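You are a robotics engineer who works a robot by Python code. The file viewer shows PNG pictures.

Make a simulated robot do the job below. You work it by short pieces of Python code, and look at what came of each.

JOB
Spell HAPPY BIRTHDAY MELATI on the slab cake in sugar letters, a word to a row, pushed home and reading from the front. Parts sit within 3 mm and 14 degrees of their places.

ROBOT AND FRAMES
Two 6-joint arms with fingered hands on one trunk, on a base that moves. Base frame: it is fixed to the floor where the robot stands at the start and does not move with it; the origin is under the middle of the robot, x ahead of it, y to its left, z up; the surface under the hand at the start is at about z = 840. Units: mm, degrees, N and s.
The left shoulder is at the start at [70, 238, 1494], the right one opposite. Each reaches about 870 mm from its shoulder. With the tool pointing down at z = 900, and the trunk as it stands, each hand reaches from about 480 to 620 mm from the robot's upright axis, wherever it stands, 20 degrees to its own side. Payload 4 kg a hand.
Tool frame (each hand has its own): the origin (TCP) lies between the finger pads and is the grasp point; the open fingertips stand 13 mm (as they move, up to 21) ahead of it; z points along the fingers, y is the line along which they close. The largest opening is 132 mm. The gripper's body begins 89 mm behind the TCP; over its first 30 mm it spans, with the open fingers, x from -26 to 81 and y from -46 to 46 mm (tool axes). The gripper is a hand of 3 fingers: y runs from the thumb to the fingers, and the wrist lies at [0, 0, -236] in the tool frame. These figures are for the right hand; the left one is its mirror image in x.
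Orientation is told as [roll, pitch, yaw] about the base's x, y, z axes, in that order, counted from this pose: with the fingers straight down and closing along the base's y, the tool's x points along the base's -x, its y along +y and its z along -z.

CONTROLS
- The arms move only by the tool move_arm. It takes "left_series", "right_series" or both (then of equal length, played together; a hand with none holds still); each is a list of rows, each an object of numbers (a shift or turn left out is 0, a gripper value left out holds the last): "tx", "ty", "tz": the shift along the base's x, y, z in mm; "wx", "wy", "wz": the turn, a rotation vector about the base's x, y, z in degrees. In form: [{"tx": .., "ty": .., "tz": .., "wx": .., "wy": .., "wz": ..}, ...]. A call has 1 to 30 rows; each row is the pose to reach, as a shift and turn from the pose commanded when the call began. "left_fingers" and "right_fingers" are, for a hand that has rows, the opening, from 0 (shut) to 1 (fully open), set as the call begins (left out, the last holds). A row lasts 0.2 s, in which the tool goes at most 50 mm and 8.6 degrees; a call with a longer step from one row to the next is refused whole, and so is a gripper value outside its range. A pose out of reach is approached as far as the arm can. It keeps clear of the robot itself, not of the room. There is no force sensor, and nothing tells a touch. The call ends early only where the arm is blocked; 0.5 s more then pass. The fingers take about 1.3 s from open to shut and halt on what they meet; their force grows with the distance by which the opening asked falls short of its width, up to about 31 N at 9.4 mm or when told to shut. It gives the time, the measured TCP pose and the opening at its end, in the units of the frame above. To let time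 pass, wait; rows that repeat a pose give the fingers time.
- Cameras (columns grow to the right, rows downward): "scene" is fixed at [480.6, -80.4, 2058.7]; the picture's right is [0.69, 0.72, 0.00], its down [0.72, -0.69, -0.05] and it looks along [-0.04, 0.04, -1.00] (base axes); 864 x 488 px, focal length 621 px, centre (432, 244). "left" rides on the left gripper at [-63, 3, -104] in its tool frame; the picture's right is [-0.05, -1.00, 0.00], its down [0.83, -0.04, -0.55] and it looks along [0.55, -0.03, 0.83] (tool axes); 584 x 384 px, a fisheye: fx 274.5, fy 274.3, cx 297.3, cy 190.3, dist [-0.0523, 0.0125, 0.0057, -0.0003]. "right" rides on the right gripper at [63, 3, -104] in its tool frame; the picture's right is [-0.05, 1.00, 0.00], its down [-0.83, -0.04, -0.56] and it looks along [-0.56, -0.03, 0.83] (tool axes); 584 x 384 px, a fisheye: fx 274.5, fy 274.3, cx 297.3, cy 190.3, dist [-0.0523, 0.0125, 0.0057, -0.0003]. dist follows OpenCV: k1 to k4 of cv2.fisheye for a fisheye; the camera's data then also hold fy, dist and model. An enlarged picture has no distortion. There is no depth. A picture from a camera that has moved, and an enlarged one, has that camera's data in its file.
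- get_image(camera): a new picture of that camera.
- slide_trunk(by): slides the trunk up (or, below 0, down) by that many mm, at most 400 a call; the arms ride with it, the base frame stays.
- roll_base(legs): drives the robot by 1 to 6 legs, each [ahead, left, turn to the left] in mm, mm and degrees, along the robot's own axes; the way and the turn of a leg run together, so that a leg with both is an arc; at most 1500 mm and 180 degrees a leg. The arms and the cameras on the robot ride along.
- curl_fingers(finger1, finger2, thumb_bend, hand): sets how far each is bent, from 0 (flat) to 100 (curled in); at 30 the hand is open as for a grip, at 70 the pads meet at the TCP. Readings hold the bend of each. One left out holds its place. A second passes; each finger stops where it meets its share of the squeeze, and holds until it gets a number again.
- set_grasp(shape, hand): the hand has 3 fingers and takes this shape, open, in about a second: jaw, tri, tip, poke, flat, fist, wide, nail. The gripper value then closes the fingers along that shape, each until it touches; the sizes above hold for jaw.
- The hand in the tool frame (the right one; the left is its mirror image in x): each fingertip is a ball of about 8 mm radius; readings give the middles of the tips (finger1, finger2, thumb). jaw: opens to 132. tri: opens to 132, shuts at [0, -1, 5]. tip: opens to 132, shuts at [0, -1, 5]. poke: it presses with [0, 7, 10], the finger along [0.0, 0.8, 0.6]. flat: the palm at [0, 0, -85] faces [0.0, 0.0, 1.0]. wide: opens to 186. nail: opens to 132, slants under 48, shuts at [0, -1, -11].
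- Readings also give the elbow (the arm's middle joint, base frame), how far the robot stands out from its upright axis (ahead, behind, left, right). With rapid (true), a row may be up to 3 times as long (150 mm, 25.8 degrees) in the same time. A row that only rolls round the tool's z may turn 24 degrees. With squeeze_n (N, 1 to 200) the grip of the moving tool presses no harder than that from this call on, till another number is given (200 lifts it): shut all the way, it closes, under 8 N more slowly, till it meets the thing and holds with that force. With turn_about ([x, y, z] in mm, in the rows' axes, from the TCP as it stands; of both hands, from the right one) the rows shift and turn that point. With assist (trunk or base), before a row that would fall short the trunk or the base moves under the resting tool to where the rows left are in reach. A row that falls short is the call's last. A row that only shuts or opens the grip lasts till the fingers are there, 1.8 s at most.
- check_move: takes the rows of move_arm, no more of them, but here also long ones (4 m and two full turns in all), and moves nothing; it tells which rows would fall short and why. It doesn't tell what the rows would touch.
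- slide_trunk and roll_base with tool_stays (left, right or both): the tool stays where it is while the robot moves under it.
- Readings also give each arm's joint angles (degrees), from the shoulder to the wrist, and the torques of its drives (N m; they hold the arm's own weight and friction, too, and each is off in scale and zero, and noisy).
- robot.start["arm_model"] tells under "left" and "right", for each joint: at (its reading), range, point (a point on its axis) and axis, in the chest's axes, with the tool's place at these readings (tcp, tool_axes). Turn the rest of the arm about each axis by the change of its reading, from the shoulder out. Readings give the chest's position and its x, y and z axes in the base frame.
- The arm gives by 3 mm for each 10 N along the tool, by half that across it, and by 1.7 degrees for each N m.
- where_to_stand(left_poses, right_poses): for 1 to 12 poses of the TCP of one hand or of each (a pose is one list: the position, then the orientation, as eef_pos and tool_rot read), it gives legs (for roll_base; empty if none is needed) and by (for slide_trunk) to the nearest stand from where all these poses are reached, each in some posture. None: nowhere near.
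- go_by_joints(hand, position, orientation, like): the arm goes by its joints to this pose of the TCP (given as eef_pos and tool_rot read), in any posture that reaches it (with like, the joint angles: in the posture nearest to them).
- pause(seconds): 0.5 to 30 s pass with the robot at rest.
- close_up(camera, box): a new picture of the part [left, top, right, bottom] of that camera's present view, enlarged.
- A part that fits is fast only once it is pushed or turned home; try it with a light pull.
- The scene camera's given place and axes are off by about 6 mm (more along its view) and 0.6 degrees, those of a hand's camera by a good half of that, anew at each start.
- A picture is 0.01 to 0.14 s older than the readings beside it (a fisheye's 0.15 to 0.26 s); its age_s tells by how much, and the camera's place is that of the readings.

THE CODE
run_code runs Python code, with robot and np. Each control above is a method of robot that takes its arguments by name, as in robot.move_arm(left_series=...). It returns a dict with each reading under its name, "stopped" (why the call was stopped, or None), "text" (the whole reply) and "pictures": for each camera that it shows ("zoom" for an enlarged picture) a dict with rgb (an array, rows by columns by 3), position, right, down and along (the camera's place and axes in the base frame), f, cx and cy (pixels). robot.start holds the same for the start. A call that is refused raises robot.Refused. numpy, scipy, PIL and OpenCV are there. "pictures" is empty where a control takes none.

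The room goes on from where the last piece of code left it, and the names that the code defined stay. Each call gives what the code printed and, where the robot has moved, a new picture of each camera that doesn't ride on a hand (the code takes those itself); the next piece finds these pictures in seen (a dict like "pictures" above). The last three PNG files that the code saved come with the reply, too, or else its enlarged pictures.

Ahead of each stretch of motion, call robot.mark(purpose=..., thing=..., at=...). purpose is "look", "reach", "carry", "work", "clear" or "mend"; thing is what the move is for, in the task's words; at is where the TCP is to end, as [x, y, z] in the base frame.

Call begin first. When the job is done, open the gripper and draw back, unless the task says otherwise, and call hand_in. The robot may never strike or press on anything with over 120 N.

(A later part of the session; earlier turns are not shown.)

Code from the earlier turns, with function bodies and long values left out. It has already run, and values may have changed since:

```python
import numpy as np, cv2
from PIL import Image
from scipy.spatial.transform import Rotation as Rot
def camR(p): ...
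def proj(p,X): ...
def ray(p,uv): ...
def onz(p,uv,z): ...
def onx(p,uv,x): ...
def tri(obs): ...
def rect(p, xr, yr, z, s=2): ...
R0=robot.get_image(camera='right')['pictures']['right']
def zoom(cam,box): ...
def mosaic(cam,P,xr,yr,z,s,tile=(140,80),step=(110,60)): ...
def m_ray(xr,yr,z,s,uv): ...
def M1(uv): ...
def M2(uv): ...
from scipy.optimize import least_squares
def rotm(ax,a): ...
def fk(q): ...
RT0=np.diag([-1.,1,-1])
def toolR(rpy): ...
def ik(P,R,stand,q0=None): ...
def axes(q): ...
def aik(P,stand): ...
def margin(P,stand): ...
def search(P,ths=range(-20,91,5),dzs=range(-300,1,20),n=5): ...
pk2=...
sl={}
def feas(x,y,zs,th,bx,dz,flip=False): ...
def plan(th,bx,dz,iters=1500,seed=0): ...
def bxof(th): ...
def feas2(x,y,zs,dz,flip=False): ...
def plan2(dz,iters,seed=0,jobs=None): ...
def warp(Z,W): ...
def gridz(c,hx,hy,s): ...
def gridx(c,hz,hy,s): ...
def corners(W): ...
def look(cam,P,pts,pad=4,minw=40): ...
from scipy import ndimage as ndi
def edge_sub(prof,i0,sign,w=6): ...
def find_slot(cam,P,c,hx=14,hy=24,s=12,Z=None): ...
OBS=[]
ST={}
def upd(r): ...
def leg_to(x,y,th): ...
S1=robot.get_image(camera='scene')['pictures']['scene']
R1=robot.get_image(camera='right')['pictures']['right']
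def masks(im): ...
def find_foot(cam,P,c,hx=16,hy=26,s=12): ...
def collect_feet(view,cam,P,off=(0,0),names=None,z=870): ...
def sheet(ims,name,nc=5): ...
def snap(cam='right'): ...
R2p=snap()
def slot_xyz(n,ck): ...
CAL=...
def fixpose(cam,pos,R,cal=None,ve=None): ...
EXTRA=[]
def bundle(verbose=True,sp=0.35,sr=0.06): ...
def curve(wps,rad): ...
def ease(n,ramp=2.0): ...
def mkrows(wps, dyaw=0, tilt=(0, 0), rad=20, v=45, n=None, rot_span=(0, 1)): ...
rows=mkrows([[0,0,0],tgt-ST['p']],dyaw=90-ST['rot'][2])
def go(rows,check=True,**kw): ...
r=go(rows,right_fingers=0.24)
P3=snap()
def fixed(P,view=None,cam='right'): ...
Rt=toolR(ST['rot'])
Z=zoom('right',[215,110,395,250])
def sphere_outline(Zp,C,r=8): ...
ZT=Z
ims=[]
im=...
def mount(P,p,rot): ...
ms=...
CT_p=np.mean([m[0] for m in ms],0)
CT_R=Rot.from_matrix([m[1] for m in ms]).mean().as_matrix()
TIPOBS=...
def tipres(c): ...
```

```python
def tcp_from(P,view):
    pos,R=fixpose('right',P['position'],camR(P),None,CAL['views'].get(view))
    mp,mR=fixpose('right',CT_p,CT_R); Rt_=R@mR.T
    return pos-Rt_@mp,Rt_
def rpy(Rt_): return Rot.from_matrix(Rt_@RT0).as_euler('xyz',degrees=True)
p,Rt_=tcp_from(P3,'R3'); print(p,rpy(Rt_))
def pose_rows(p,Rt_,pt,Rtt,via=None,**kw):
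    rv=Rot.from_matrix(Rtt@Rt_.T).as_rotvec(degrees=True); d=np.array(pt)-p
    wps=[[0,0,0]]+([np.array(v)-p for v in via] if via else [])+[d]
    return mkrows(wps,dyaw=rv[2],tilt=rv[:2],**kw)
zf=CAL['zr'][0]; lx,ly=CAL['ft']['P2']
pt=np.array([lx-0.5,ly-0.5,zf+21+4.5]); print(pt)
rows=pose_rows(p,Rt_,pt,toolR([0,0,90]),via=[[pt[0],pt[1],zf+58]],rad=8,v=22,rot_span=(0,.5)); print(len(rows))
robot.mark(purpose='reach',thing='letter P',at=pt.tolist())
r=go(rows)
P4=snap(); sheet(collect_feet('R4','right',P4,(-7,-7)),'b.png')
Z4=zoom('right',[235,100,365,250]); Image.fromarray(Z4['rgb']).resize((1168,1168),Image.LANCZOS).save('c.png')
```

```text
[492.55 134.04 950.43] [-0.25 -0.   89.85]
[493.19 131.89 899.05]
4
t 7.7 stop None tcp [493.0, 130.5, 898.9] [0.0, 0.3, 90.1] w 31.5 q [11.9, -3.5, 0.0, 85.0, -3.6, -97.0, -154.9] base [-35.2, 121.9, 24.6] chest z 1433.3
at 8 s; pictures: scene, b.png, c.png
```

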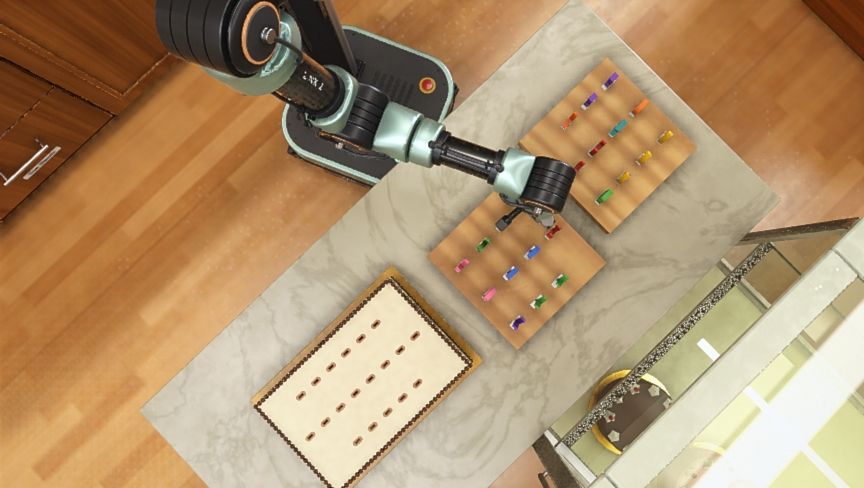

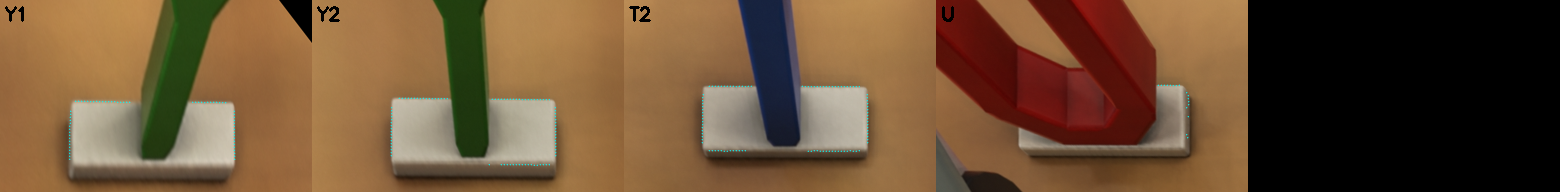

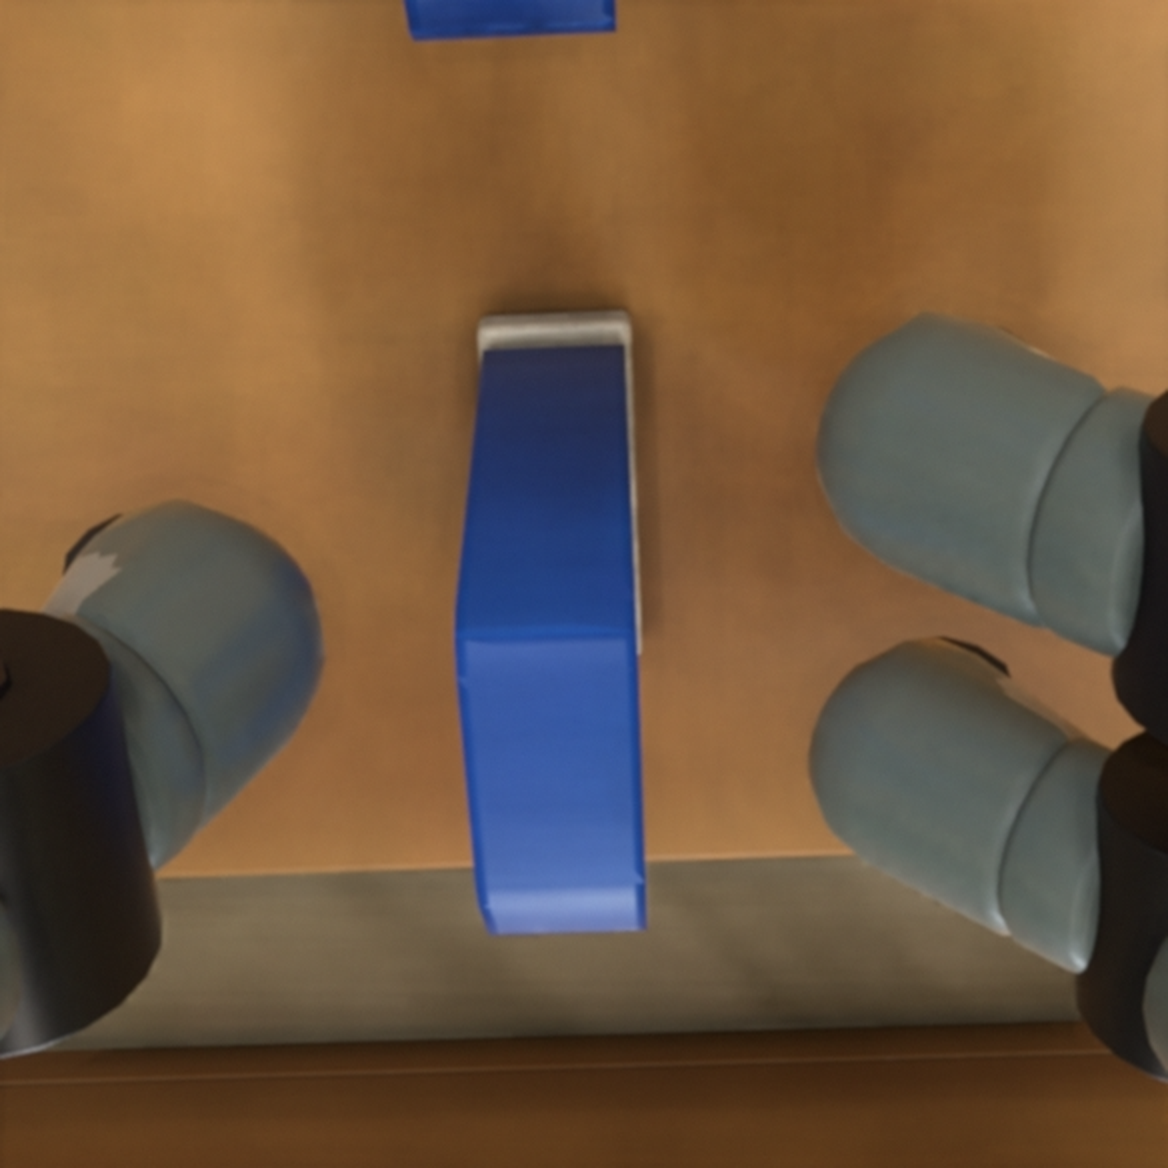

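```python
w_,H_t,h0_,RS=10.25,37.25,2.0,2.75
GL={'T':[[(-w_,H_t),(w_,H_t)],[(0,H_t),(0,h0_)]],
'Y':[[(-w_,H_t),(0,19.6),(w_,H_t)],[(0,19.6),(0,h0_)]],
'P':[[(-w_,h0_),(-w_,H_t),(5,H_t),(w_,32),(w_,25),(5,19.6),(-w_,19.6)]],
'R':[[(-w_,h0_),(-w_,H_t),(5,H_t),(w_,32),(w_,25),(5,19.6),(-w_,19.6)],[(0,19.6),(w_,h0_)]],
'M':[[(-w_,h0_),(-w_,H_t),(0,16),(w_,H_t),(w_,h0_)]],
'H':[[(-w_,h0_),(-w_,H_t)],[(w_,h0_),(w_,H_t)],[(-w_,19.6),(w_,19.6)]],
'A':[[(-w_,h0_),(0,H_t),(w_,h0_)],[(-7,12.5),(7,12.5)]],
'B':[[(-w_,h0_),(-w_,H_t),(4,H_t),(9,33),(9,24),(4,19.6),(-w_,19.6)],[(4,19.6),(w_,15),(w_,7),(5,h0_),(-w_,h0_)]],
'D':[[(-w_,h0_),(-w_,H_t),(2,H_t),(w_,28),(w_,11),(2,h0_),(-w_,h0_)]],
'E':[[(w_,H_t),(-w_,H_t),(-w_,h0_),(w_,h0_)],[(-w_,19.6),(5,19.6)]],
'L':[[(-w_,H_t),(-w_,h0_),(w_,h0_)]],
'I':[[(0,H_t),(0,h0_)],[(-6,H_t),(6,H_t)],[(-6,h0_),(6,h0_)]],
'U':[[(-w_,H_t),(-w_,10),(-5,h0_),(5,h0_),(w_,10),(w_,H_t)]]}
circ=np.array([(np.cos(a),np.sin(a)) for a in np.radians(np.arange(0,360,22.5))])*RS
def pieces(ch,g=None):
    out=[]
    for pl in g or GL[ch]:
        for a,b in zip(pl[:-1],pl[1:]):
            q=np.vstack([circ+a,circ+b]); q[:,1]=np.maximum(q[:,1],0)
            out.append(np.vstack([np.c_[np.full(len(q),x),-q[:,0],q[:,1]] for x in (-5,5)]))
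    return out
def hulls(Zp,pcs,Lp,LR):
    out=[]
    for pc in pcs:
        uv=proj(Zp,pc@LR.T+Lp); out.append(uv[cv2.convexHull(uv.astype(np.float32),returnPoints=False).ravel()])
    return out
def sdist(hs,pts):
    best=np.full(len(pts),1e9)
    for h in hs:
        e=np.roll(h,-1,0)-h; L=np.linalg.norm(e,axis=1); k=L>1e-3; nrm=np.c_[e[k,1],-e[k,0]]/L[k,None]
        if ((h.mean(0)-h[k])*nrm).sum()>0: nrm=-nrm
        best=np.minimum(best,(pts@nrm.T-(h[k]*nrm).sum(1)).max(1))
    return best
def modelmask(Zp,hs):
    m=np.zeros(Zp['rgb'].shape[:2],np.uint8)
    for h in hs: cv2.fillConvexPoly(m,np.round((h-.5)*16).astype(np.int32),1,8,4)
    return m
def hsv_field(rgb,ch):
    f=ndi.gaussian_filter(rgb.astype(float),(.7,.7,0))+2; R,G,Bc=f[...,0],f[...,1],f[...,2]; S=R+G+Bc
    if ch in 'TP': return (Bc-G)/S-0.075
    if ch in 'YB': return (G-np.maximum(R,Bc))/S-0.075
    if ch in 'RM': return np.minimum((R-G)/S-0.13,(Bc-G)/S+0.035)
    if ch in 'HU': return (R-G)/S-0.3
    if ch in 'I': return np.minimum((Bc-G)/S-0.06,(R-G)/S-0.03)
    if ch in 'E': return (np.minimum(G,Bc)-R)/S-0.1
    if ch in 'A': return 0.095-Bc/S
    if ch in 'DL': return (R-G)/S-0.225
def contour(Zp,ch,hs,near=25):
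    F=hsv_field(Zp['rgb'],ch); mm=modelmask(Zp,hs); m=ndi.binary_opening(F>0,iterations=1)
    lab,n=ndi.label(m); ov=ndi.sum(mm,lab,range(1,n+1)); m=np.isin(lab,1+np.flatnonzero(ov>0.1*ov.max()))
    cs,_=cv2.findContours(m.astype(np.uint8),cv2.RETR_EXTERNAL,cv2.CHAIN_APPROX_NONE); q=np.vstack([c[:,0] for c in cs]).astype(float)[::2]
    gy,gx=np.gradient(ndi.gaussian_filter(m.astype(float),1.5)); ii,jj=q[:,1].astype(int),q[:,0].astype(int)
    nrm=-np.c_[gx[ii,jj],gy[ii,jj]]; nrm/=np.linalg.norm(nrm,axis=1)[:,None]+1e-9
    q=q+.5+.5*nrm; Hh,Ww=m.shape
    keep=(q[:,0]>3)&(q[:,1]>3)&(q[:,0]<Ww-3)&(q[:,1]<Hh-3)&(np.abs(sdist(hs,q))<near)
    o=np.clip((q+5*nrm).astype(int),0,[Ww-1,Hh-1]); c=Zp['rgb'][o[:,1],o[:,0]].astype(float)
    fing=(c[:,1]>c[:,0]-3)|(c.sum(1)<110)
    return q[keep&~fing],nrm[keep&~fing]
def fit_letter(Zp,ch,Lp,LR,sig=(3,3,.3,3,3,3),near=30,g=None,pivot=20):
    pcs=pieces(ch,g); q,nrm=contour(Zp,ch,hulls(Zp,pcs,Lp,LR),near)
    ppm=Zp['f']/((Lp+[0,0,20]-Zp['position'])@camR(Zp)[:,2]); pv=np.array([0,0,pivot])
    wt=np.where(np.abs(nrm[:,1])>.7,1.6,1.0)
    def pose(x):
        R=Rot.from_rotvec(np.radians(x[3:6])).as_matrix()@LR; return Lp+LR@pv+x[:3]-R@pv,R
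    def f(x): return np.r_[wt*(sdist(hulls(Zp,pcs,*pose(x)),q)/ppm-x[6])/0.25,x[:6]/np.array(sig),x[6]/0.2]
    s=least_squares(f,np.zeros(7),loss='soft_l1',f_scale=1.5,diff_step=None,x_scale=1.0); s=least_squares(f,s.x,loss='cauchy',f_scale=1.0)
    p,R=pose(s.x); im=cv2.resize(Zp['rgb'],None,fx=1.5,fy=1.5,interpolation=cv2.INTER_CUBIC); hs=hulls(Zp,pcs,p,R); res=sdist(hs,q)/ppm-s.x[6]
    for a,b in zip(q,res): cv2.circle(im,(int(a[0]*1.5),int(a[1]*1.5)),1,(0,255,0) if abs(b)<.15 else (255,255,0) if abs(b)<.4 else (255,0,255),-1)
    big=np.zeros(im.shape[:2],np.uint8)
    for h in hs: cv2.fillConvexPoly(big,np.round((h*1.5-.5)*16).astype(np.int32),1,8,4)
    im[(big-cv2.erode(big,np.ones((3,3),np.uint8)))>0]=(0,0,0)
    return dict(p=p,R=R,x=s.x,im=im,med=np.median(abs(res)),n=len(q))
bundle(sp=0.8,sr=0.1,verbose=True)
RZ180=rotm([0,0,1],180)
def rackpose(n): return np.r_[CAL['ft'][n],CAL['zr'][int(n in pk2)]],(np.eye(3) if n in pk2 else RZ180)
ims=[]
for n in ('P2','T2','Y2'):
    Lp,LR=rackpose(n)
    Zp=Z4 if n=='P2' else look('right',fixed(P4,'R4'),np.vstack(pieces(n[0]))@LR.T+Lp,pad=8)
    f=fit_letter(fixed(Zp,'R4'),n[0],Lp,LR); print(n,f['x'],f['med'],f['n']); ims.append(f['im'][:,:])
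Image.fromarray(ims[0]).save('a.png'); sheet(ims[1:],'b.png',2)
print(tcp_from(P4,'R4')[0],rpy(tcp_from(P4,'R4')[1]))
```

```text
rms slot 0.012948351241631463 foot 0.11499601225931083 extra [ 0.14 -1.18 -0.78 -0.    0.01  1.86]
right [-0.44 -0.94 -4.12  0.46 -0.41 -0.43] +- [0.4  0.53 1.25 0.09 0.11 0.14]
scene [-4.73  1.61  0.1   0.06 -0.43  0.5 ] +- [2.64 2.39 2.69 0.11 0.13 0.15]
ck [ 526.24 -319.36  910.33   -0.25   37.75   65.57] +- [1.16 1.18 1.9  0.15 0.13 0.22]
zr [872.91 873.02] +- [1.47 1.48]
R0 [-0.02  1.19 -0.08  0.03  0.04  0.01]
R1 [-1.1   0.75  0.12 -0.04  0.03  0.15]
R2 [ 1.22 -1.13 -0.92 -0.   -0.04 -0.07]
R3 [ 0.43 -0.32  0.07 -0.01 -0.01 -0.01]
R4 [-0.24 -0.08  0.76  0.02  0.01 -0.05]
P2 [-0.06 -1.4   3.49  0.34 -0.07  0.22 -0.24] 0.034347467592345804 360
T2 [-1.2  -0.11  2.47  0.33 -0.06  0.17 -0.24] 0.05376286329876612 619
Y2 [-3.45 -0.23  3.23  0.12 -0.43  0.32 -0.52] 0.11742122972771077 246
[492.79 130.37 899.71] [ 0.05  0.3  90.12]
at 8 s; pictures: a.png, b.png
```

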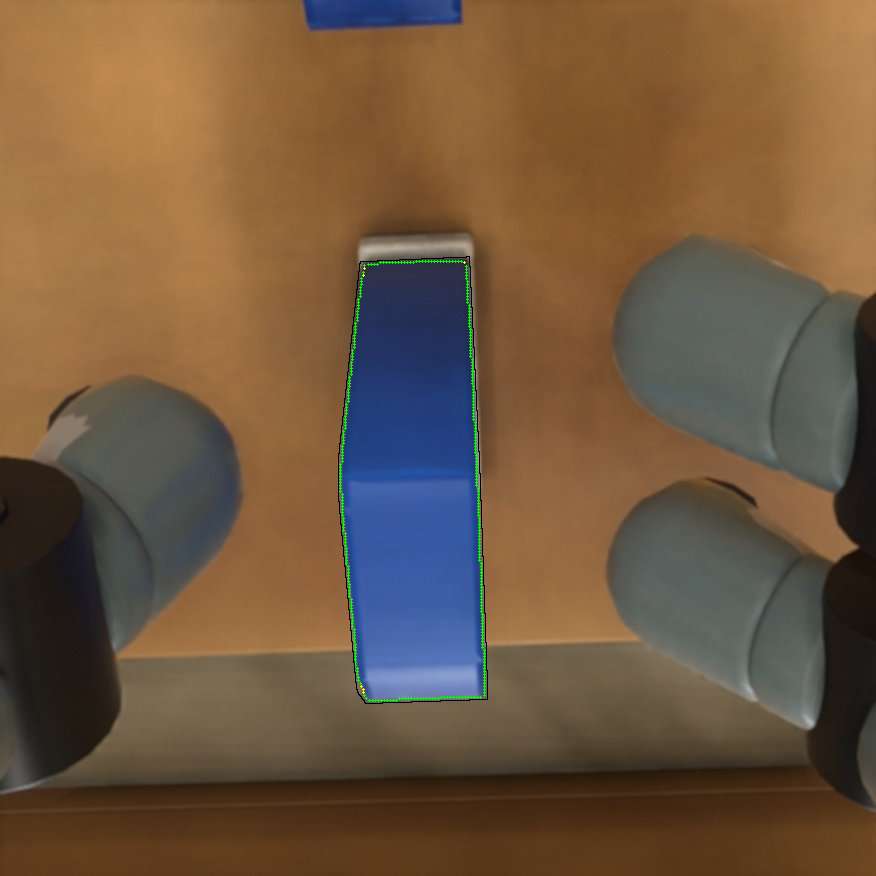

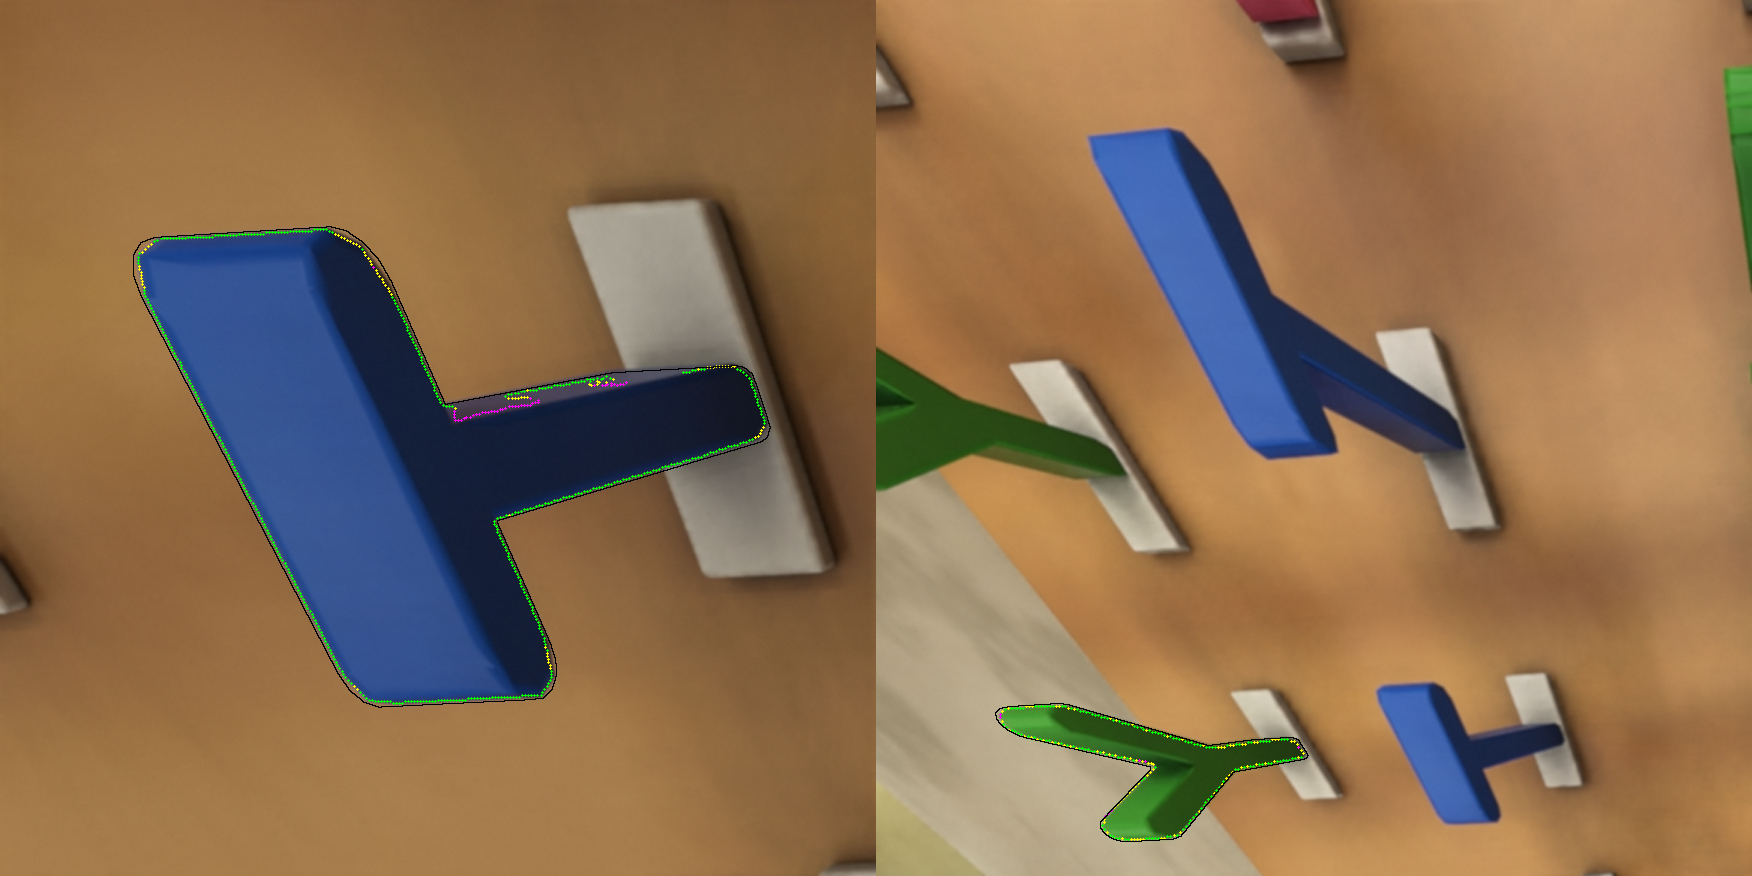

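```python
def rob(r,c=1.0): return np.sign(r)*c*np.sqrt(np.log1p((r/c)**2))
FONT=dict(w=10.25,H=37.25,h0=2.0,r=2.75,t=5.0)
def pieces(ch,g=None,F=None):
    F=F or FONT; out=[]; cr=np.array([(np.cos(a),np.sin(a)) for a in np.radians(np.arange(0,360,45))])*F['r']/np.cos(np.pi/8)*0+0
    cr=np.array([(np.cos(a),np.sin(a)) for a in np.radians(np.arange(0,360,22.5))])*F['r']
    for pl in g or GL[ch]:
        pl=np.array(pl,float); pl=np.c_[pl[:,0]/10.25*F['w'],F['h0']+(pl[:,1]-2.0)/35.25*(F['H']-F['h0'])]
        for a,b in zip(pl[:-1],pl[1:]):
            q=np.vstack([cr+a,cr+b]); q[:,1]=np.maximum(q[:,1],0)
            out.append(np.vstack([np.c_[np.full(len(q),x),-q[:,0],q[:,1]] for x in (-F['t'],F['t'])]))
    return out
data=[]
for n in ('P2','P1','T2','Y2','Y1','U'):
    Lp,LR=rackpose(n); Zp=fixed(Z4 if n=='P2' else look('right',fixed(P4,'R4'),np.vstack(pieces(n[0]))@LR.T+Lp,pad=8),'R4')
    try: q,nrm=contour(Zp,n[0],hulls(Zp,pieces(n[0]),Lp,LR),25)
    except Exception as e: print(n,e); continue
    data.append((n,Zp,q,Zp['f']/((Lp+[0,0,20]-Zp['position'])@camR(Zp)[:,2])))
for n in ('T1','T2','Y1','Y2','H2','I1','I2','D','B'):
    Lp,LR=rackpose(n); Zp=fixed(look('scene',fixed(S1,None,'scene'),np.vstack(pieces(n[0]))@LR.T+Lp,pad=8),None,'scene')
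    if n in ('T2','T1','Y2'): continue
    try: q,nrm=contour(Zp,n[0],hulls(Zp,pieces(n[0]),Lp,LR),12)
    except Exception as e: print(n,e); continue
    if n[0] in 'YH': data.append((n,Zp,q,Zp['f']/((Lp+[0,0,20]-Zp['position'])@camR(Zp)[:,2])))
def ff(x,split=False):
    F=dict(zip(('w','H','h0','r','t'),x[:5])); out=[]
    for k,(n,Zp,q,ppm) in enumerate(data):
        Lp,LR=rackpose(n); out.append(rob((sdist(hulls(Zp,pieces(n[0],F=F),Lp+np.r_[x[5+2*k:7+2*k],0],LR),q)/ppm)/0.15))
    return out if split else np.r_[np.concatenate(out),x[5:]/0.05]
s=least_squares(ff,np.r_[list(FONT.values()),np.zeros(2*len(data))]); print(s.x)
for d,o in zip(data,ff(s.x,True)): print(d[0],len(o),np.median(abs(o))*.15,np.median(o)*.15)
```

```text
[10.45 38.18  2.45  2.67  4.94  0.08  0.27  0.06 -0.05  0.07  0.04  0.03  0.05 -0.07  0.1   0.03  0.13  0.04  0.01 -0.    0.15]
P2 360 0.04636461865311109 0.004985087244779195
P1 624 0.04546721165223989 0.04297312247716066
T2 607 0.051291212872692206 -0.0269647186479877
Y2 246 0.1753498729360868 -0.17482241960039513
Y1 167 0.07751916593999801 0.007737420229603007
U 669 0.05674632608136515 0.01814666759078577
Y1 157 0.05228254725798583 -0.05145360142536507
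H2 145 0.06931316949840761 -0.029029780642677718
at 8 s; pictures: 214_zoom.png, 215_zoom.png, 216_zoom.png
```

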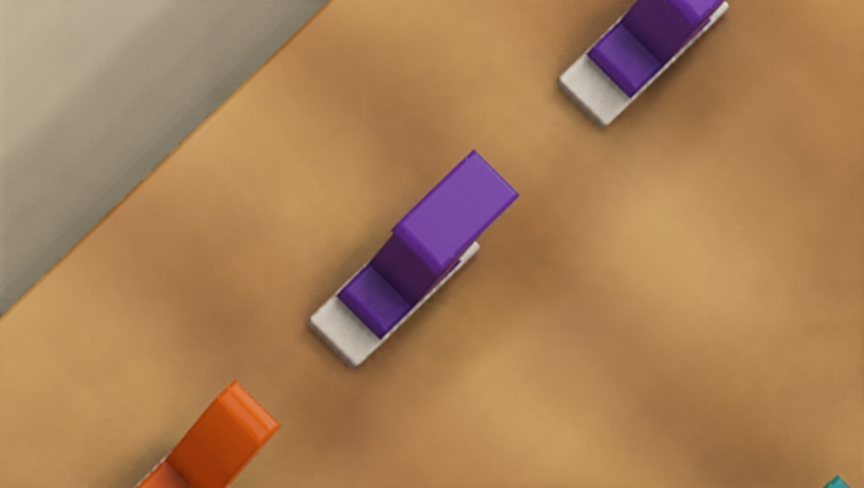

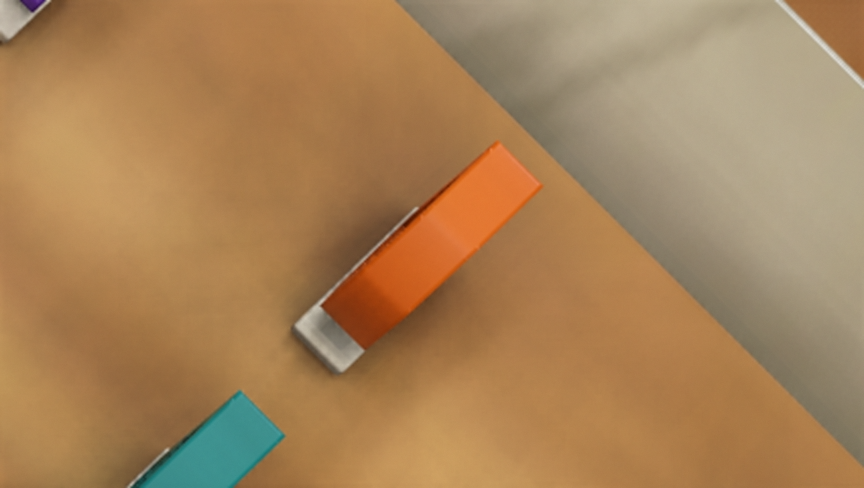

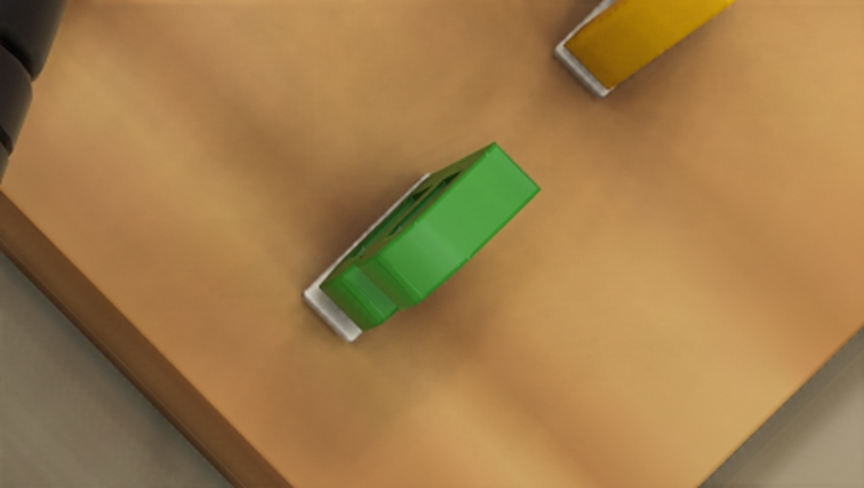

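```python
FONT.update(w=10.45,H=38.15,h0=2.45,r=2.68,t=4.95)
def fit_letter(Zp,ch,Lp,LR,sig=(3,3,.3,3,3,3),near=30,g=None,pivot=20):
    pcs=pieces(ch,g); pv=np.array([0,0,pivot])
    def pose(x):
        R=Rot.from_rotvec(np.radians(x[3:6])).as_matrix()@LR; return Lp+LR@pv+x[:3]-R@pv,R
    ppm=Zp['f']/((Lp+[0,0,20]-Zp['position'])@camR(Zp)[:,2]); x=np.zeros(7)
    for c,nr in ((2.0,near),(0.5,near/2),(0.2,near/3)):
        q,nrm=contour(Zp,ch,hulls(Zp,pcs,*pose(x)),nr); wt=0.35*np.where(np.abs(nrm[:,1])>.7,1.6,1.0)
        f=lambda x: np.r_[wt*rob((sdist(hulls(Zp,pcs,*pose(x)),q)/ppm-x[6])/c)*c/0.2,x[:6]/np.array(sig),x[6]/0.1]
        x=least_squares(f,x).x
    p,R=pose(x); im=cv2.resize(Zp['rgb'],None,fx=1.5,fy=1.5,interpolation=cv2.INTER_CUBIC); hs=hulls(Zp,pcs,p,R); res=sdist(hs,q)/ppm-x[6]
    big=np.zeros(im.shape[:2],np.uint8)
    for h in hs: cv2.fillConvexPoly(big,np.round((h*1.5-.5)*16).astype(np.int32),1,8,4)
    im[(big-cv2.erode(big,np.ones((3,3),np.uint8)))>0]=(0,0,0)
    for a,b in list(zip(q,res))[::2]: cv2.circle(im,(int(a[0]*1.5),int(a[1]*1.5)),1,(0,255,0) if abs(b)<.15 else (255,255,0) if abs(b)<.4 else (255,0,255),-1)
    return dict(p=p,R=R,x=x,im=im,med=np.median(abs(res)),n=len(q))
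HBOX=[235,85,365,260]
def toolcam(Z):
    # the picture's camera, put into a hand-fixed frame with z up: origin TCP, axes as the base's at yaw -90
    mp,mR=fixpose('right',CT_p,CT_R); Q=dict(Z); R=RH@mR; Q.update(position=RH@mp,right=R[:,0],down=R[:,1],along=R[:,2]); return Q
RH=toolR([0,0,-90])
def to_hand(p,Rt_,Lp,LR): A=RH@Rt_.T; return A@(Lp-p),A@LR
def show(f,tag):
    rv=Rot.from_matrix(f['R']).as_rotvec(degrees=True); print(tag,'foot',f['p'],'rot',rv,'peg tip',f['p']+f['R']@[0,0,-18],'med %.2f n %d off %.2f'%(f['med'],f['n'],f['x'][6]))
p,Rt_=tcp_from(P4,'R4'); hp,hR=to_hand(p,Rt_,*rackpose('P2')); print(hp,Rot.from_matrix(hR).as_rotvec(degrees=True))
f0=fit_letter(toolcam(zoom('right',HBOX)),'P',hp,hR); show(f0,'open')
robot.mark(purpose='reach',thing='letter P',at=ST['p'].tolist())
r=upd(robot.move_arm(right_series=[dict(tx=0,ty=0,tz=0)],right_fingers=0.0,squeeze_n=20)); print(r['right_fingertips'],r['right_bend'])
f1=fit_letter(toolcam(zoom('right',HBOX)),'P',f0['p'],f0['R']); show(f1,'shut')
sheet([f0['im'],f1['im']],'a.png',2)
```

```text
[ -1.03  -2.34 -26.78] [-0.3   0.05 -0.12]
open foot [ -1.17  -2.71 -26.78] rot [-0.43  0.16  0.1 ] peg tip [ -1.22  -2.84 -44.77] med 0.04 n 304 off -0.02
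t 9.2 stop None tcp [492.8, 131.0, 899.2] [0.0, 0.2, 90.1] w 5.7 q [11.8, -3.6, 0.0, 85.2, -3.7, -97.0, -154.9] base [-35.2, 121.9, 24.6] chest z 1433.3
[[11.5, 9.8, 5.2], [-12.0, 10.2, 5.4], [-0.1, -10.6, 4.0]] [69.0, 69.0, 68.0]
shut foot [ -0.46  -2.48 -26.78] rot [-0.65 -0.95 -0.44] peg tip [ -0.17  -2.68 -44.78] med 0.05 n 225 off -0.03
at 9 s; pictures: scene, a.png
```

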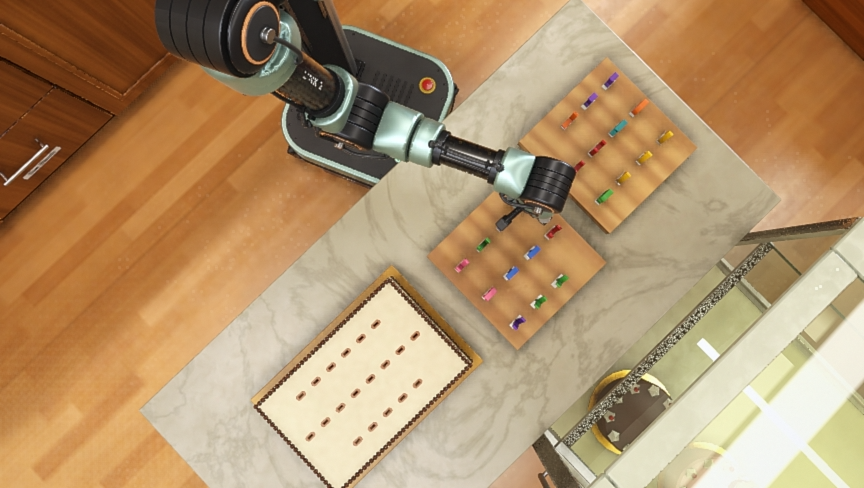

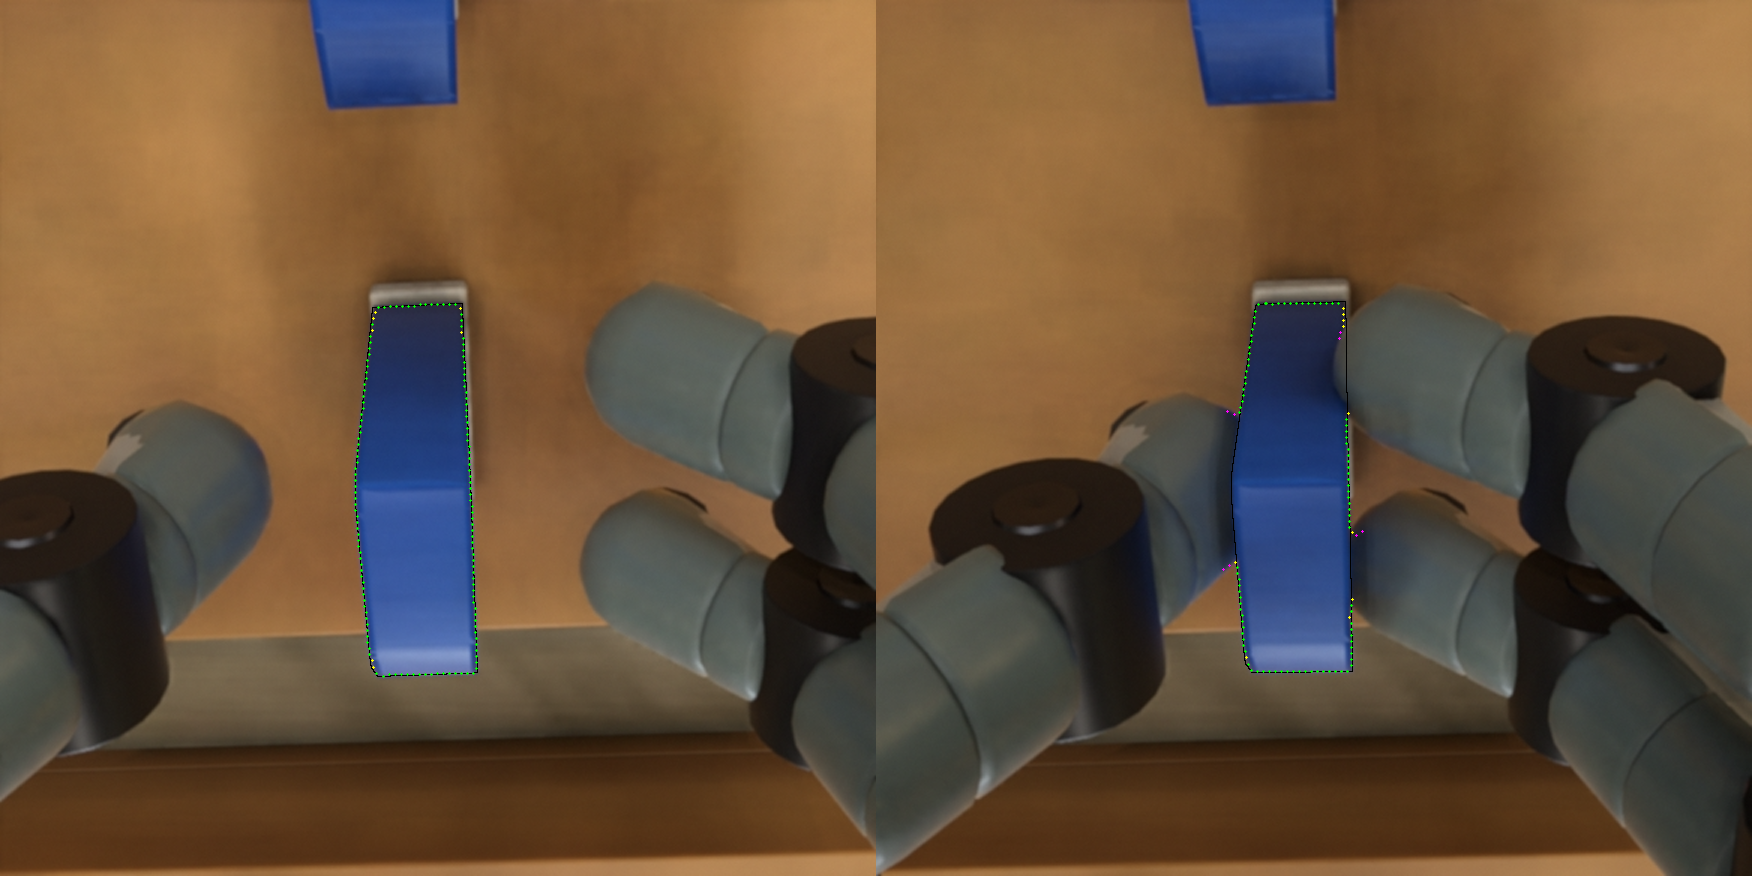

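```python
import inspect
def contour(Zp,ch,hs,near=25):
    F=hsv_field(Zp['rgb'],ch); mm=modelmask(Zp,hs); m=ndi.binary_opening(F>0,iterations=1)
    lab,n=ndi.label(m); ov=ndi.sum(mm,lab,range(1,n+1)); m=np.isin(lab,1+np.flatnonzero(ov>0.1*ov.max()))
    cs,_=cv2.findContours(m.astype(np.uint8),cv2.RETR_EXTERNAL,cv2.CHAIN_APPROX_NONE); q=np.vstack([c[:,0] for c in cs]).astype(float)[::2]
    gy,gx=np.gradient(ndi.gaussian_filter(m.astype(float),1.5)); ii,jj=q[:,1].astype(int),q[:,0].astype(int)
    nrm=-np.c_[gx[ii,jj],gy[ii,jj]]; nrm/=np.linalg.norm(nrm,axis=1)[:,None]+1e-9
    q=q+.5+.5*nrm; Hh,Ww=m.shape
    keep=(q[:,0]>3)&(q[:,1]>3)&(q[:,0]<Ww-3)&(q[:,1]<Hh-3)&(np.abs(sdist(hs,q))<near)
    o=np.clip((q+5*nrm).astype(int),0,[Ww-1,Hh-1]); c=Zp['rgb'][o[:,1],o[:,0]].astype(float)
    fing=((c[:,2]>c[:,0]-5)&(c.sum(1)<450))|(c.sum(1)<100)
    return q[keep&~fing],nrm[keep&~fing]
robot.mark(purpose='carry',thing='letter P',at=[592,-319,940])
r=go([dict(tx=0,ty=0,tz=z) for z in (4,12,24,42,62,76,82)]); print(r['right_fingertips'])
f2=fit_letter(toolcam(zoom('right',HBOX)),'P',f1['p'],f1['R']); show(f2,'lifted')
P5=snap(); Lp,_=rackpose('P2'); W=gridz(Lp-[0,0,3],14,22,16); Zh=fixed(look('right',fixed(P5),corners(W)))
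Image.fromarray(f2['im']).save('a.png'); Image.fromarray(warp(Zh,W)).save('b.png')
PL=snap('left'); print(proj(PL,ST['p']-[0,0,40]))
```

```text
t 11.1 stop None tcp [493.5, 129.6, 980.3] [0.0, 0.2, 90.1] w 6.3 q [13.9, -4.3, 0.0, 97.2, -4.6, -111.1, -155.8] base [-35.2, 121.9, 24.6] chest z 1433.3
[[11.5, 9.8, 5.2], [-11.8, 8.3, 3.9], [0.6, -7.9, 2.1]]
lifted foot [ -0.5   -2.43 -26.77] rot [-0.94 -1.53 -4.02] peg tip [ -0.03  -2.75 -44.76] med 0.06 n 169 off -0.02
[646.76 152.63]
at 11 s; pictures: scene, a.png, b.png
```

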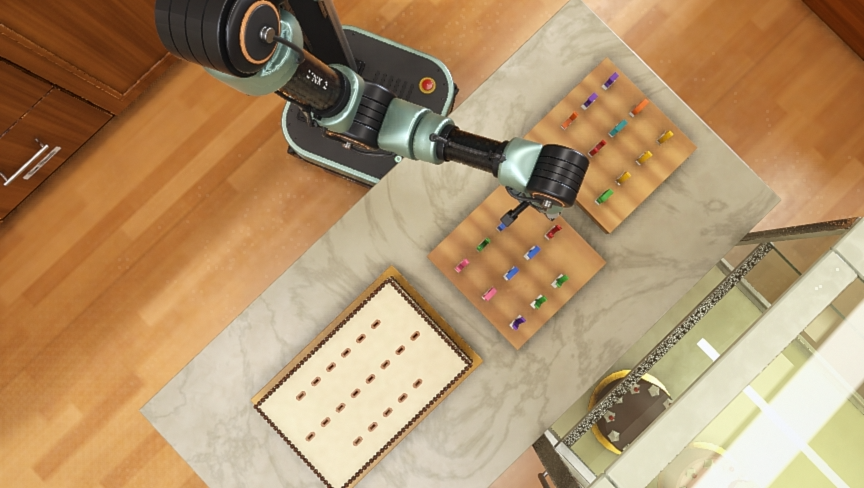

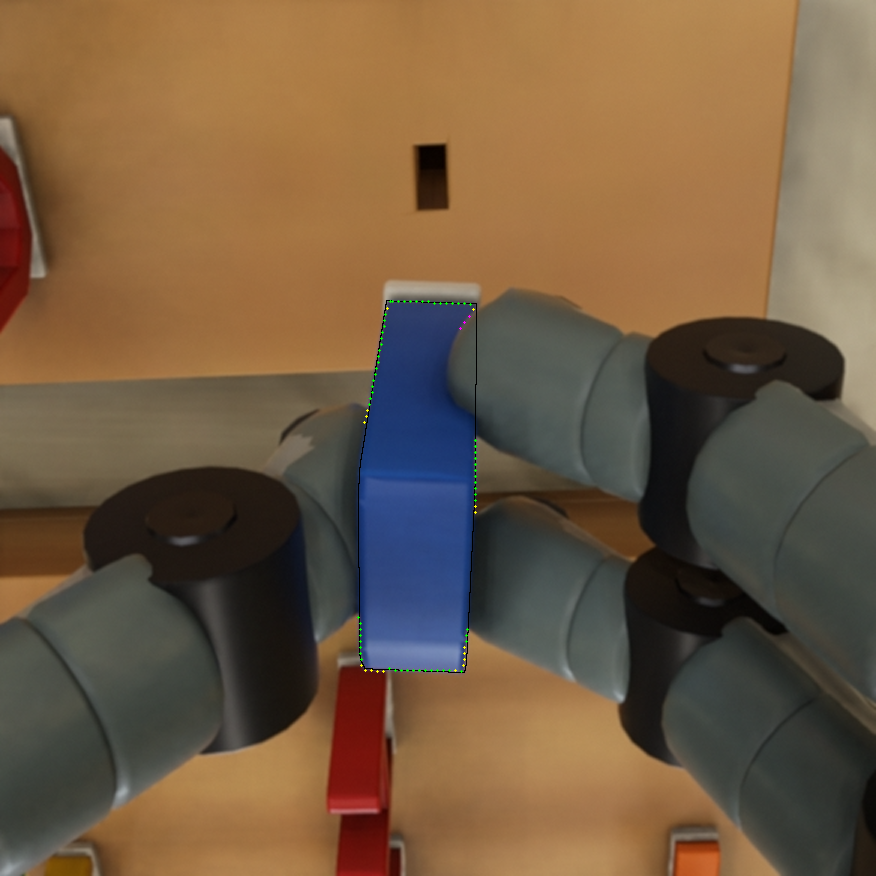

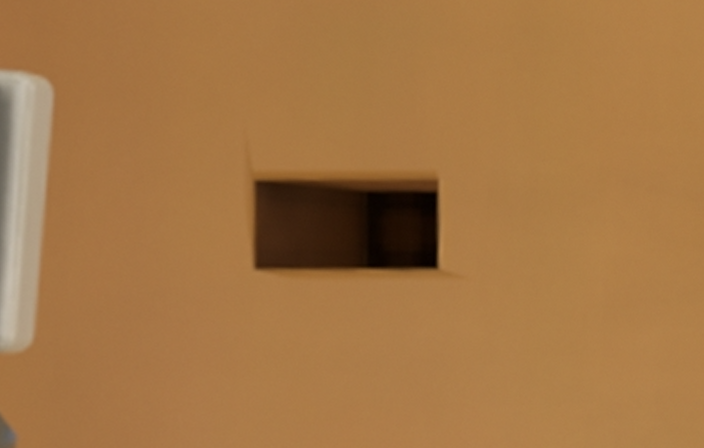

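```python
def pose_rows(p,Rt_,pt,Rtt,via=None,turn=None,**kw):
    D=Rtt@Rt_.T; dy=np.degrees(np.arctan2(D[1,0]-D[0,1],D[0,0]+D[1,1]))
    if turn is not None: dy=dy+360*round((turn-dy)/360)
    tl=Rot.from_matrix(D@rotm([0,0,1],-dy)).as_rotvec(degrees=True)
    wps=[[0,0,0]]+([np.array(v)-p for v in via] if via else [])+[np.array(pt)-p]
    return mkrows(wps,dyaw=dy,tilt=tl[:2],**kw)
def hand_target(f,slot,up):
    A=rotm([0,0,1],CAL['ck'][3])@f['R'].T
    return slot_xyz(slot,CAL['ck'])+[0,0,3+up]-A@f['p'],A@RH
pt,Rtt=hand_target(f2,'h2P',30); print(pt,rpy(Rtt))
p=ST['p']; Rt_=toolR(ST['rot'])
rows=pose_rows(p,Rt_,pt,Rtt,via=[[pt[0]-10,pt[1]+45,985]],turn=-180,rad=20); print(len(rows))
robot.mark(purpose='carry',thing='letter P',at=pt.tolist())
r=go(rows); print(r['right_fingertips'])
f3=fit_letter(toolcam(zoom('right',HBOX)),'P',f2['p'],f2['R']); show(f3,'over cake')
P6=snap(); Image.fromarray(P6['rgb']).resize((1168,768),Image.LANCZOS).save('b.png'); Image.fromarray(f3['im']).save('a.png')
```

```text
[ 592.87 -317.59  970.12] [ -1.5    0.99 -86.24]
23
t 16.7 stop None tcp [593.1, -317.0, 970.7] [-1.5, 0.5, -86.0] w 4.9 q [6.7, 58.5, 0.0, 60.6, 59.4, -82.6, -4.3] base [-35.2, 121.9, 24.6] chest z 1434.7
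[[12.0, 8.5, 4.4], [-12.0, 7.7, 4.1], [0.6, -7.9, 2.1]]
over cake foot [ -1.8   -1.96 -26.83] rot [-1.85 -0.77 -4.65] peg tip [ -1.58  -2.55 -44.82] med 0.05 n 161 off -0.09
at 17 s; pictures: scene, b.png, a.png
```

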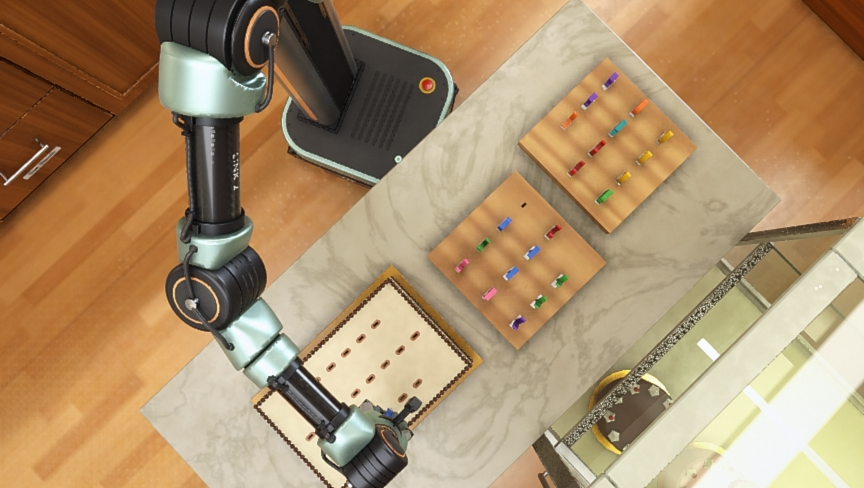

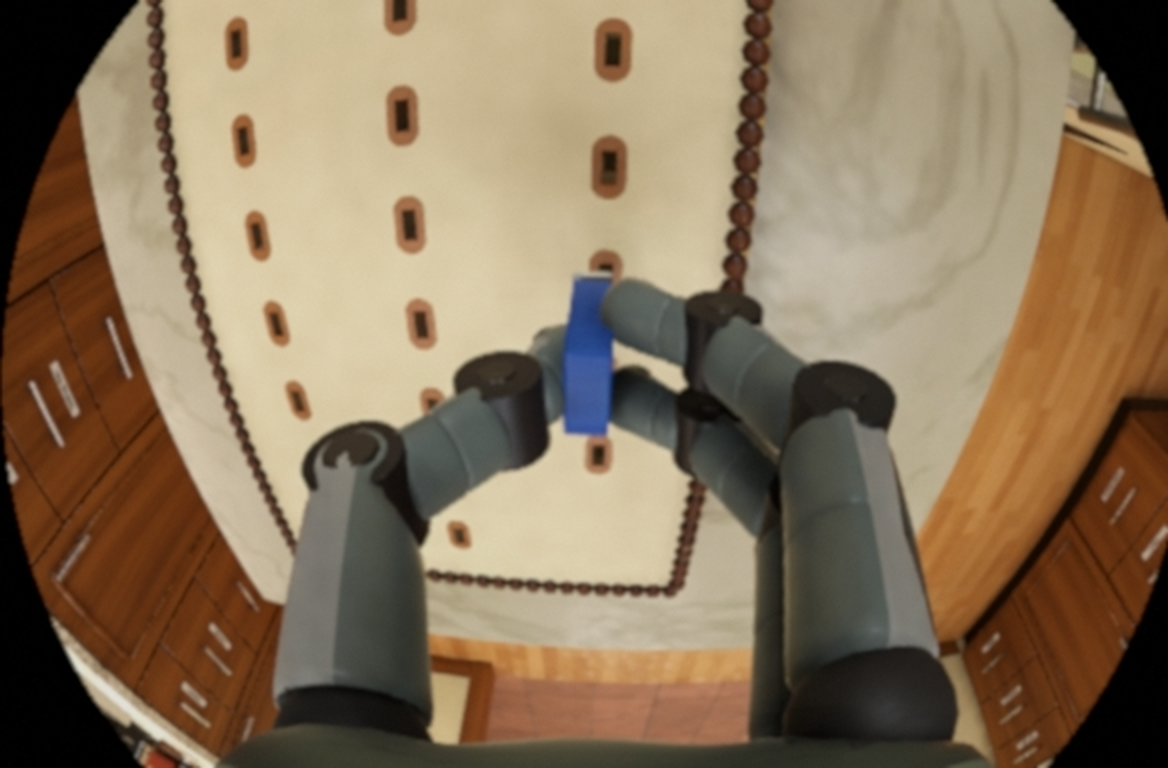

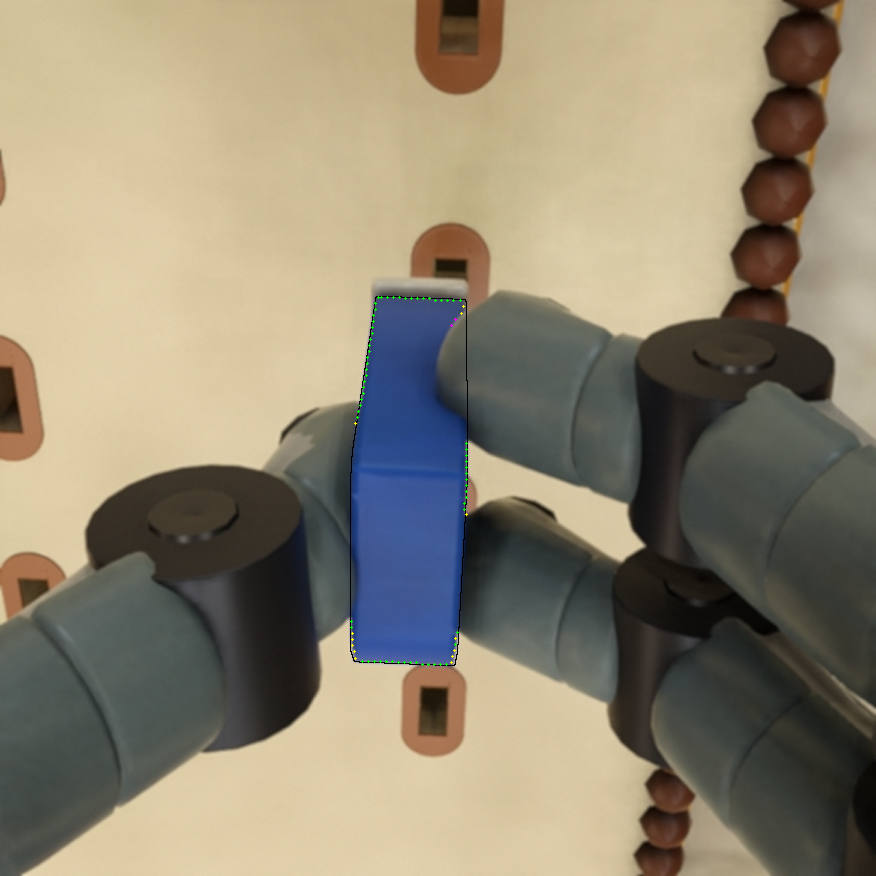

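```python
PLACED={}
def collect_slots(view,P,maxang=62):
    Pf=fixed(P); ims=[]
    for n in sl:
        if n in PLACED: continue
        c=slot_xyz(n,CAL['ck']); d=c-Pf['position']
        if np.degrees(np.arctan2(np.hypot(*d[:2]),-d[2]))>maxang: continue
        uv=proj(Pf,c)
        if not(25<uv[0]<559 and 14<uv[1]<370): continue
        W=gridz(c,9,14,12); Z=look('right',Pf,corners(W),pad=6); Zf=fixed(Z)
        f=find_slot('right',Pf,c,hx=9,hy=14,Z=Zf)
        if f and f['ok'] and abs(f['size'][0]-4.95)<.3 and abs(f['size'][1]-10.95)<.45:
            OBS.append((view,'right',n,P['position'].copy(),camR(P),f['dc'])); im=f['im']; cv2.putText(im,n,(5,20),0,.6,(0,0,0),2); ims.append(im)
    return ims
ims=collect_slots('R6',P6); sheet(ims,'b.png',4); print(len(ims))
bundle(sp=0.8,sr=0.1)
p,Rt_=tcp_from(P6,'R6'); print(p,rpy(Rt_))
Z=toolcam(zoom('right',HBOX))
for sig in ((3,3,.3,3,3,3),(3,1,2,.7,3,3)):
    f3=fit_letter(Z,'P',f2['p'],f2['R'],sig=sig); show(f3,'')
    A=Rt_@RH.T; Lp=p+A@f3['p']; LR=A@f3['R']; print('tip-slot',Lp+LR@[0,0,-20]-slot_xyz('h2P',CAL['ck']),Rot.from_matrix(LR).as_rotvec(degrees=True))
```

```text
12
rms slot 0.012379225792512527 foot 0.11237257005997468 extra [ 0.18 -1.23 -0.75 -0.02 -0.06  1.8 ]
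right [-0.37 -1.01 -3.92  0.42 -0.43 -0.46] +- [0.35 0.51 1.08 0.07 0.09 0.11]
scene [-4.42  1.49  0.96  0.06 -0.43  0.5 ] +- [2.45 2.28 2.15 0.11 0.12 0.12]
ck [ 526.34 -318.85  910.74   -0.24   37.71   65.49] +- [0.7  0.77 1.55 0.12 0.11 0.18]
zr [872.89 872.98] +- [1.4  1.41]
R0 [-0.01  1.5   0.19  0.06  0.07  0.01]
R1 [-1.22  0.78  0.07 -0.03  0.04  0.14]
R2 [ 1.14 -1.12 -0.93  0.01 -0.03 -0.07]
R3 [ 0.49 -0.34  0.07 -0.01 -0.01 -0.01]
R4 [-0.15 -0.07  0.8   0.02  0.   -0.05]
R6 [-0.04 -0.16 -0.23 -0.05  0.05  0.01]
[ 591.19 -316.24  970.87] [ -1.48   0.56 -86.  ]
 foot [ -1.82  -2.03 -26.84] rot [-1.92 -0.71 -4.66] peg tip [ -1.62  -2.64 -44.83] med 0.05 n 161 off -0.10
tip-slot [-3.28  0.45 13.34] [-1.45  0.74 -0.63]
 foot [ -1.91  -2.42 -27.92] rot [-0.97 -0.67 -4.74] peg tip [ -1.71  -2.73 -45.92] med 0.04 n 162 off -0.06
tip-slot [-3.4   0.38 12.25] [-0.51  0.81 -0.72]
at 17 s; pictures: b.png
```

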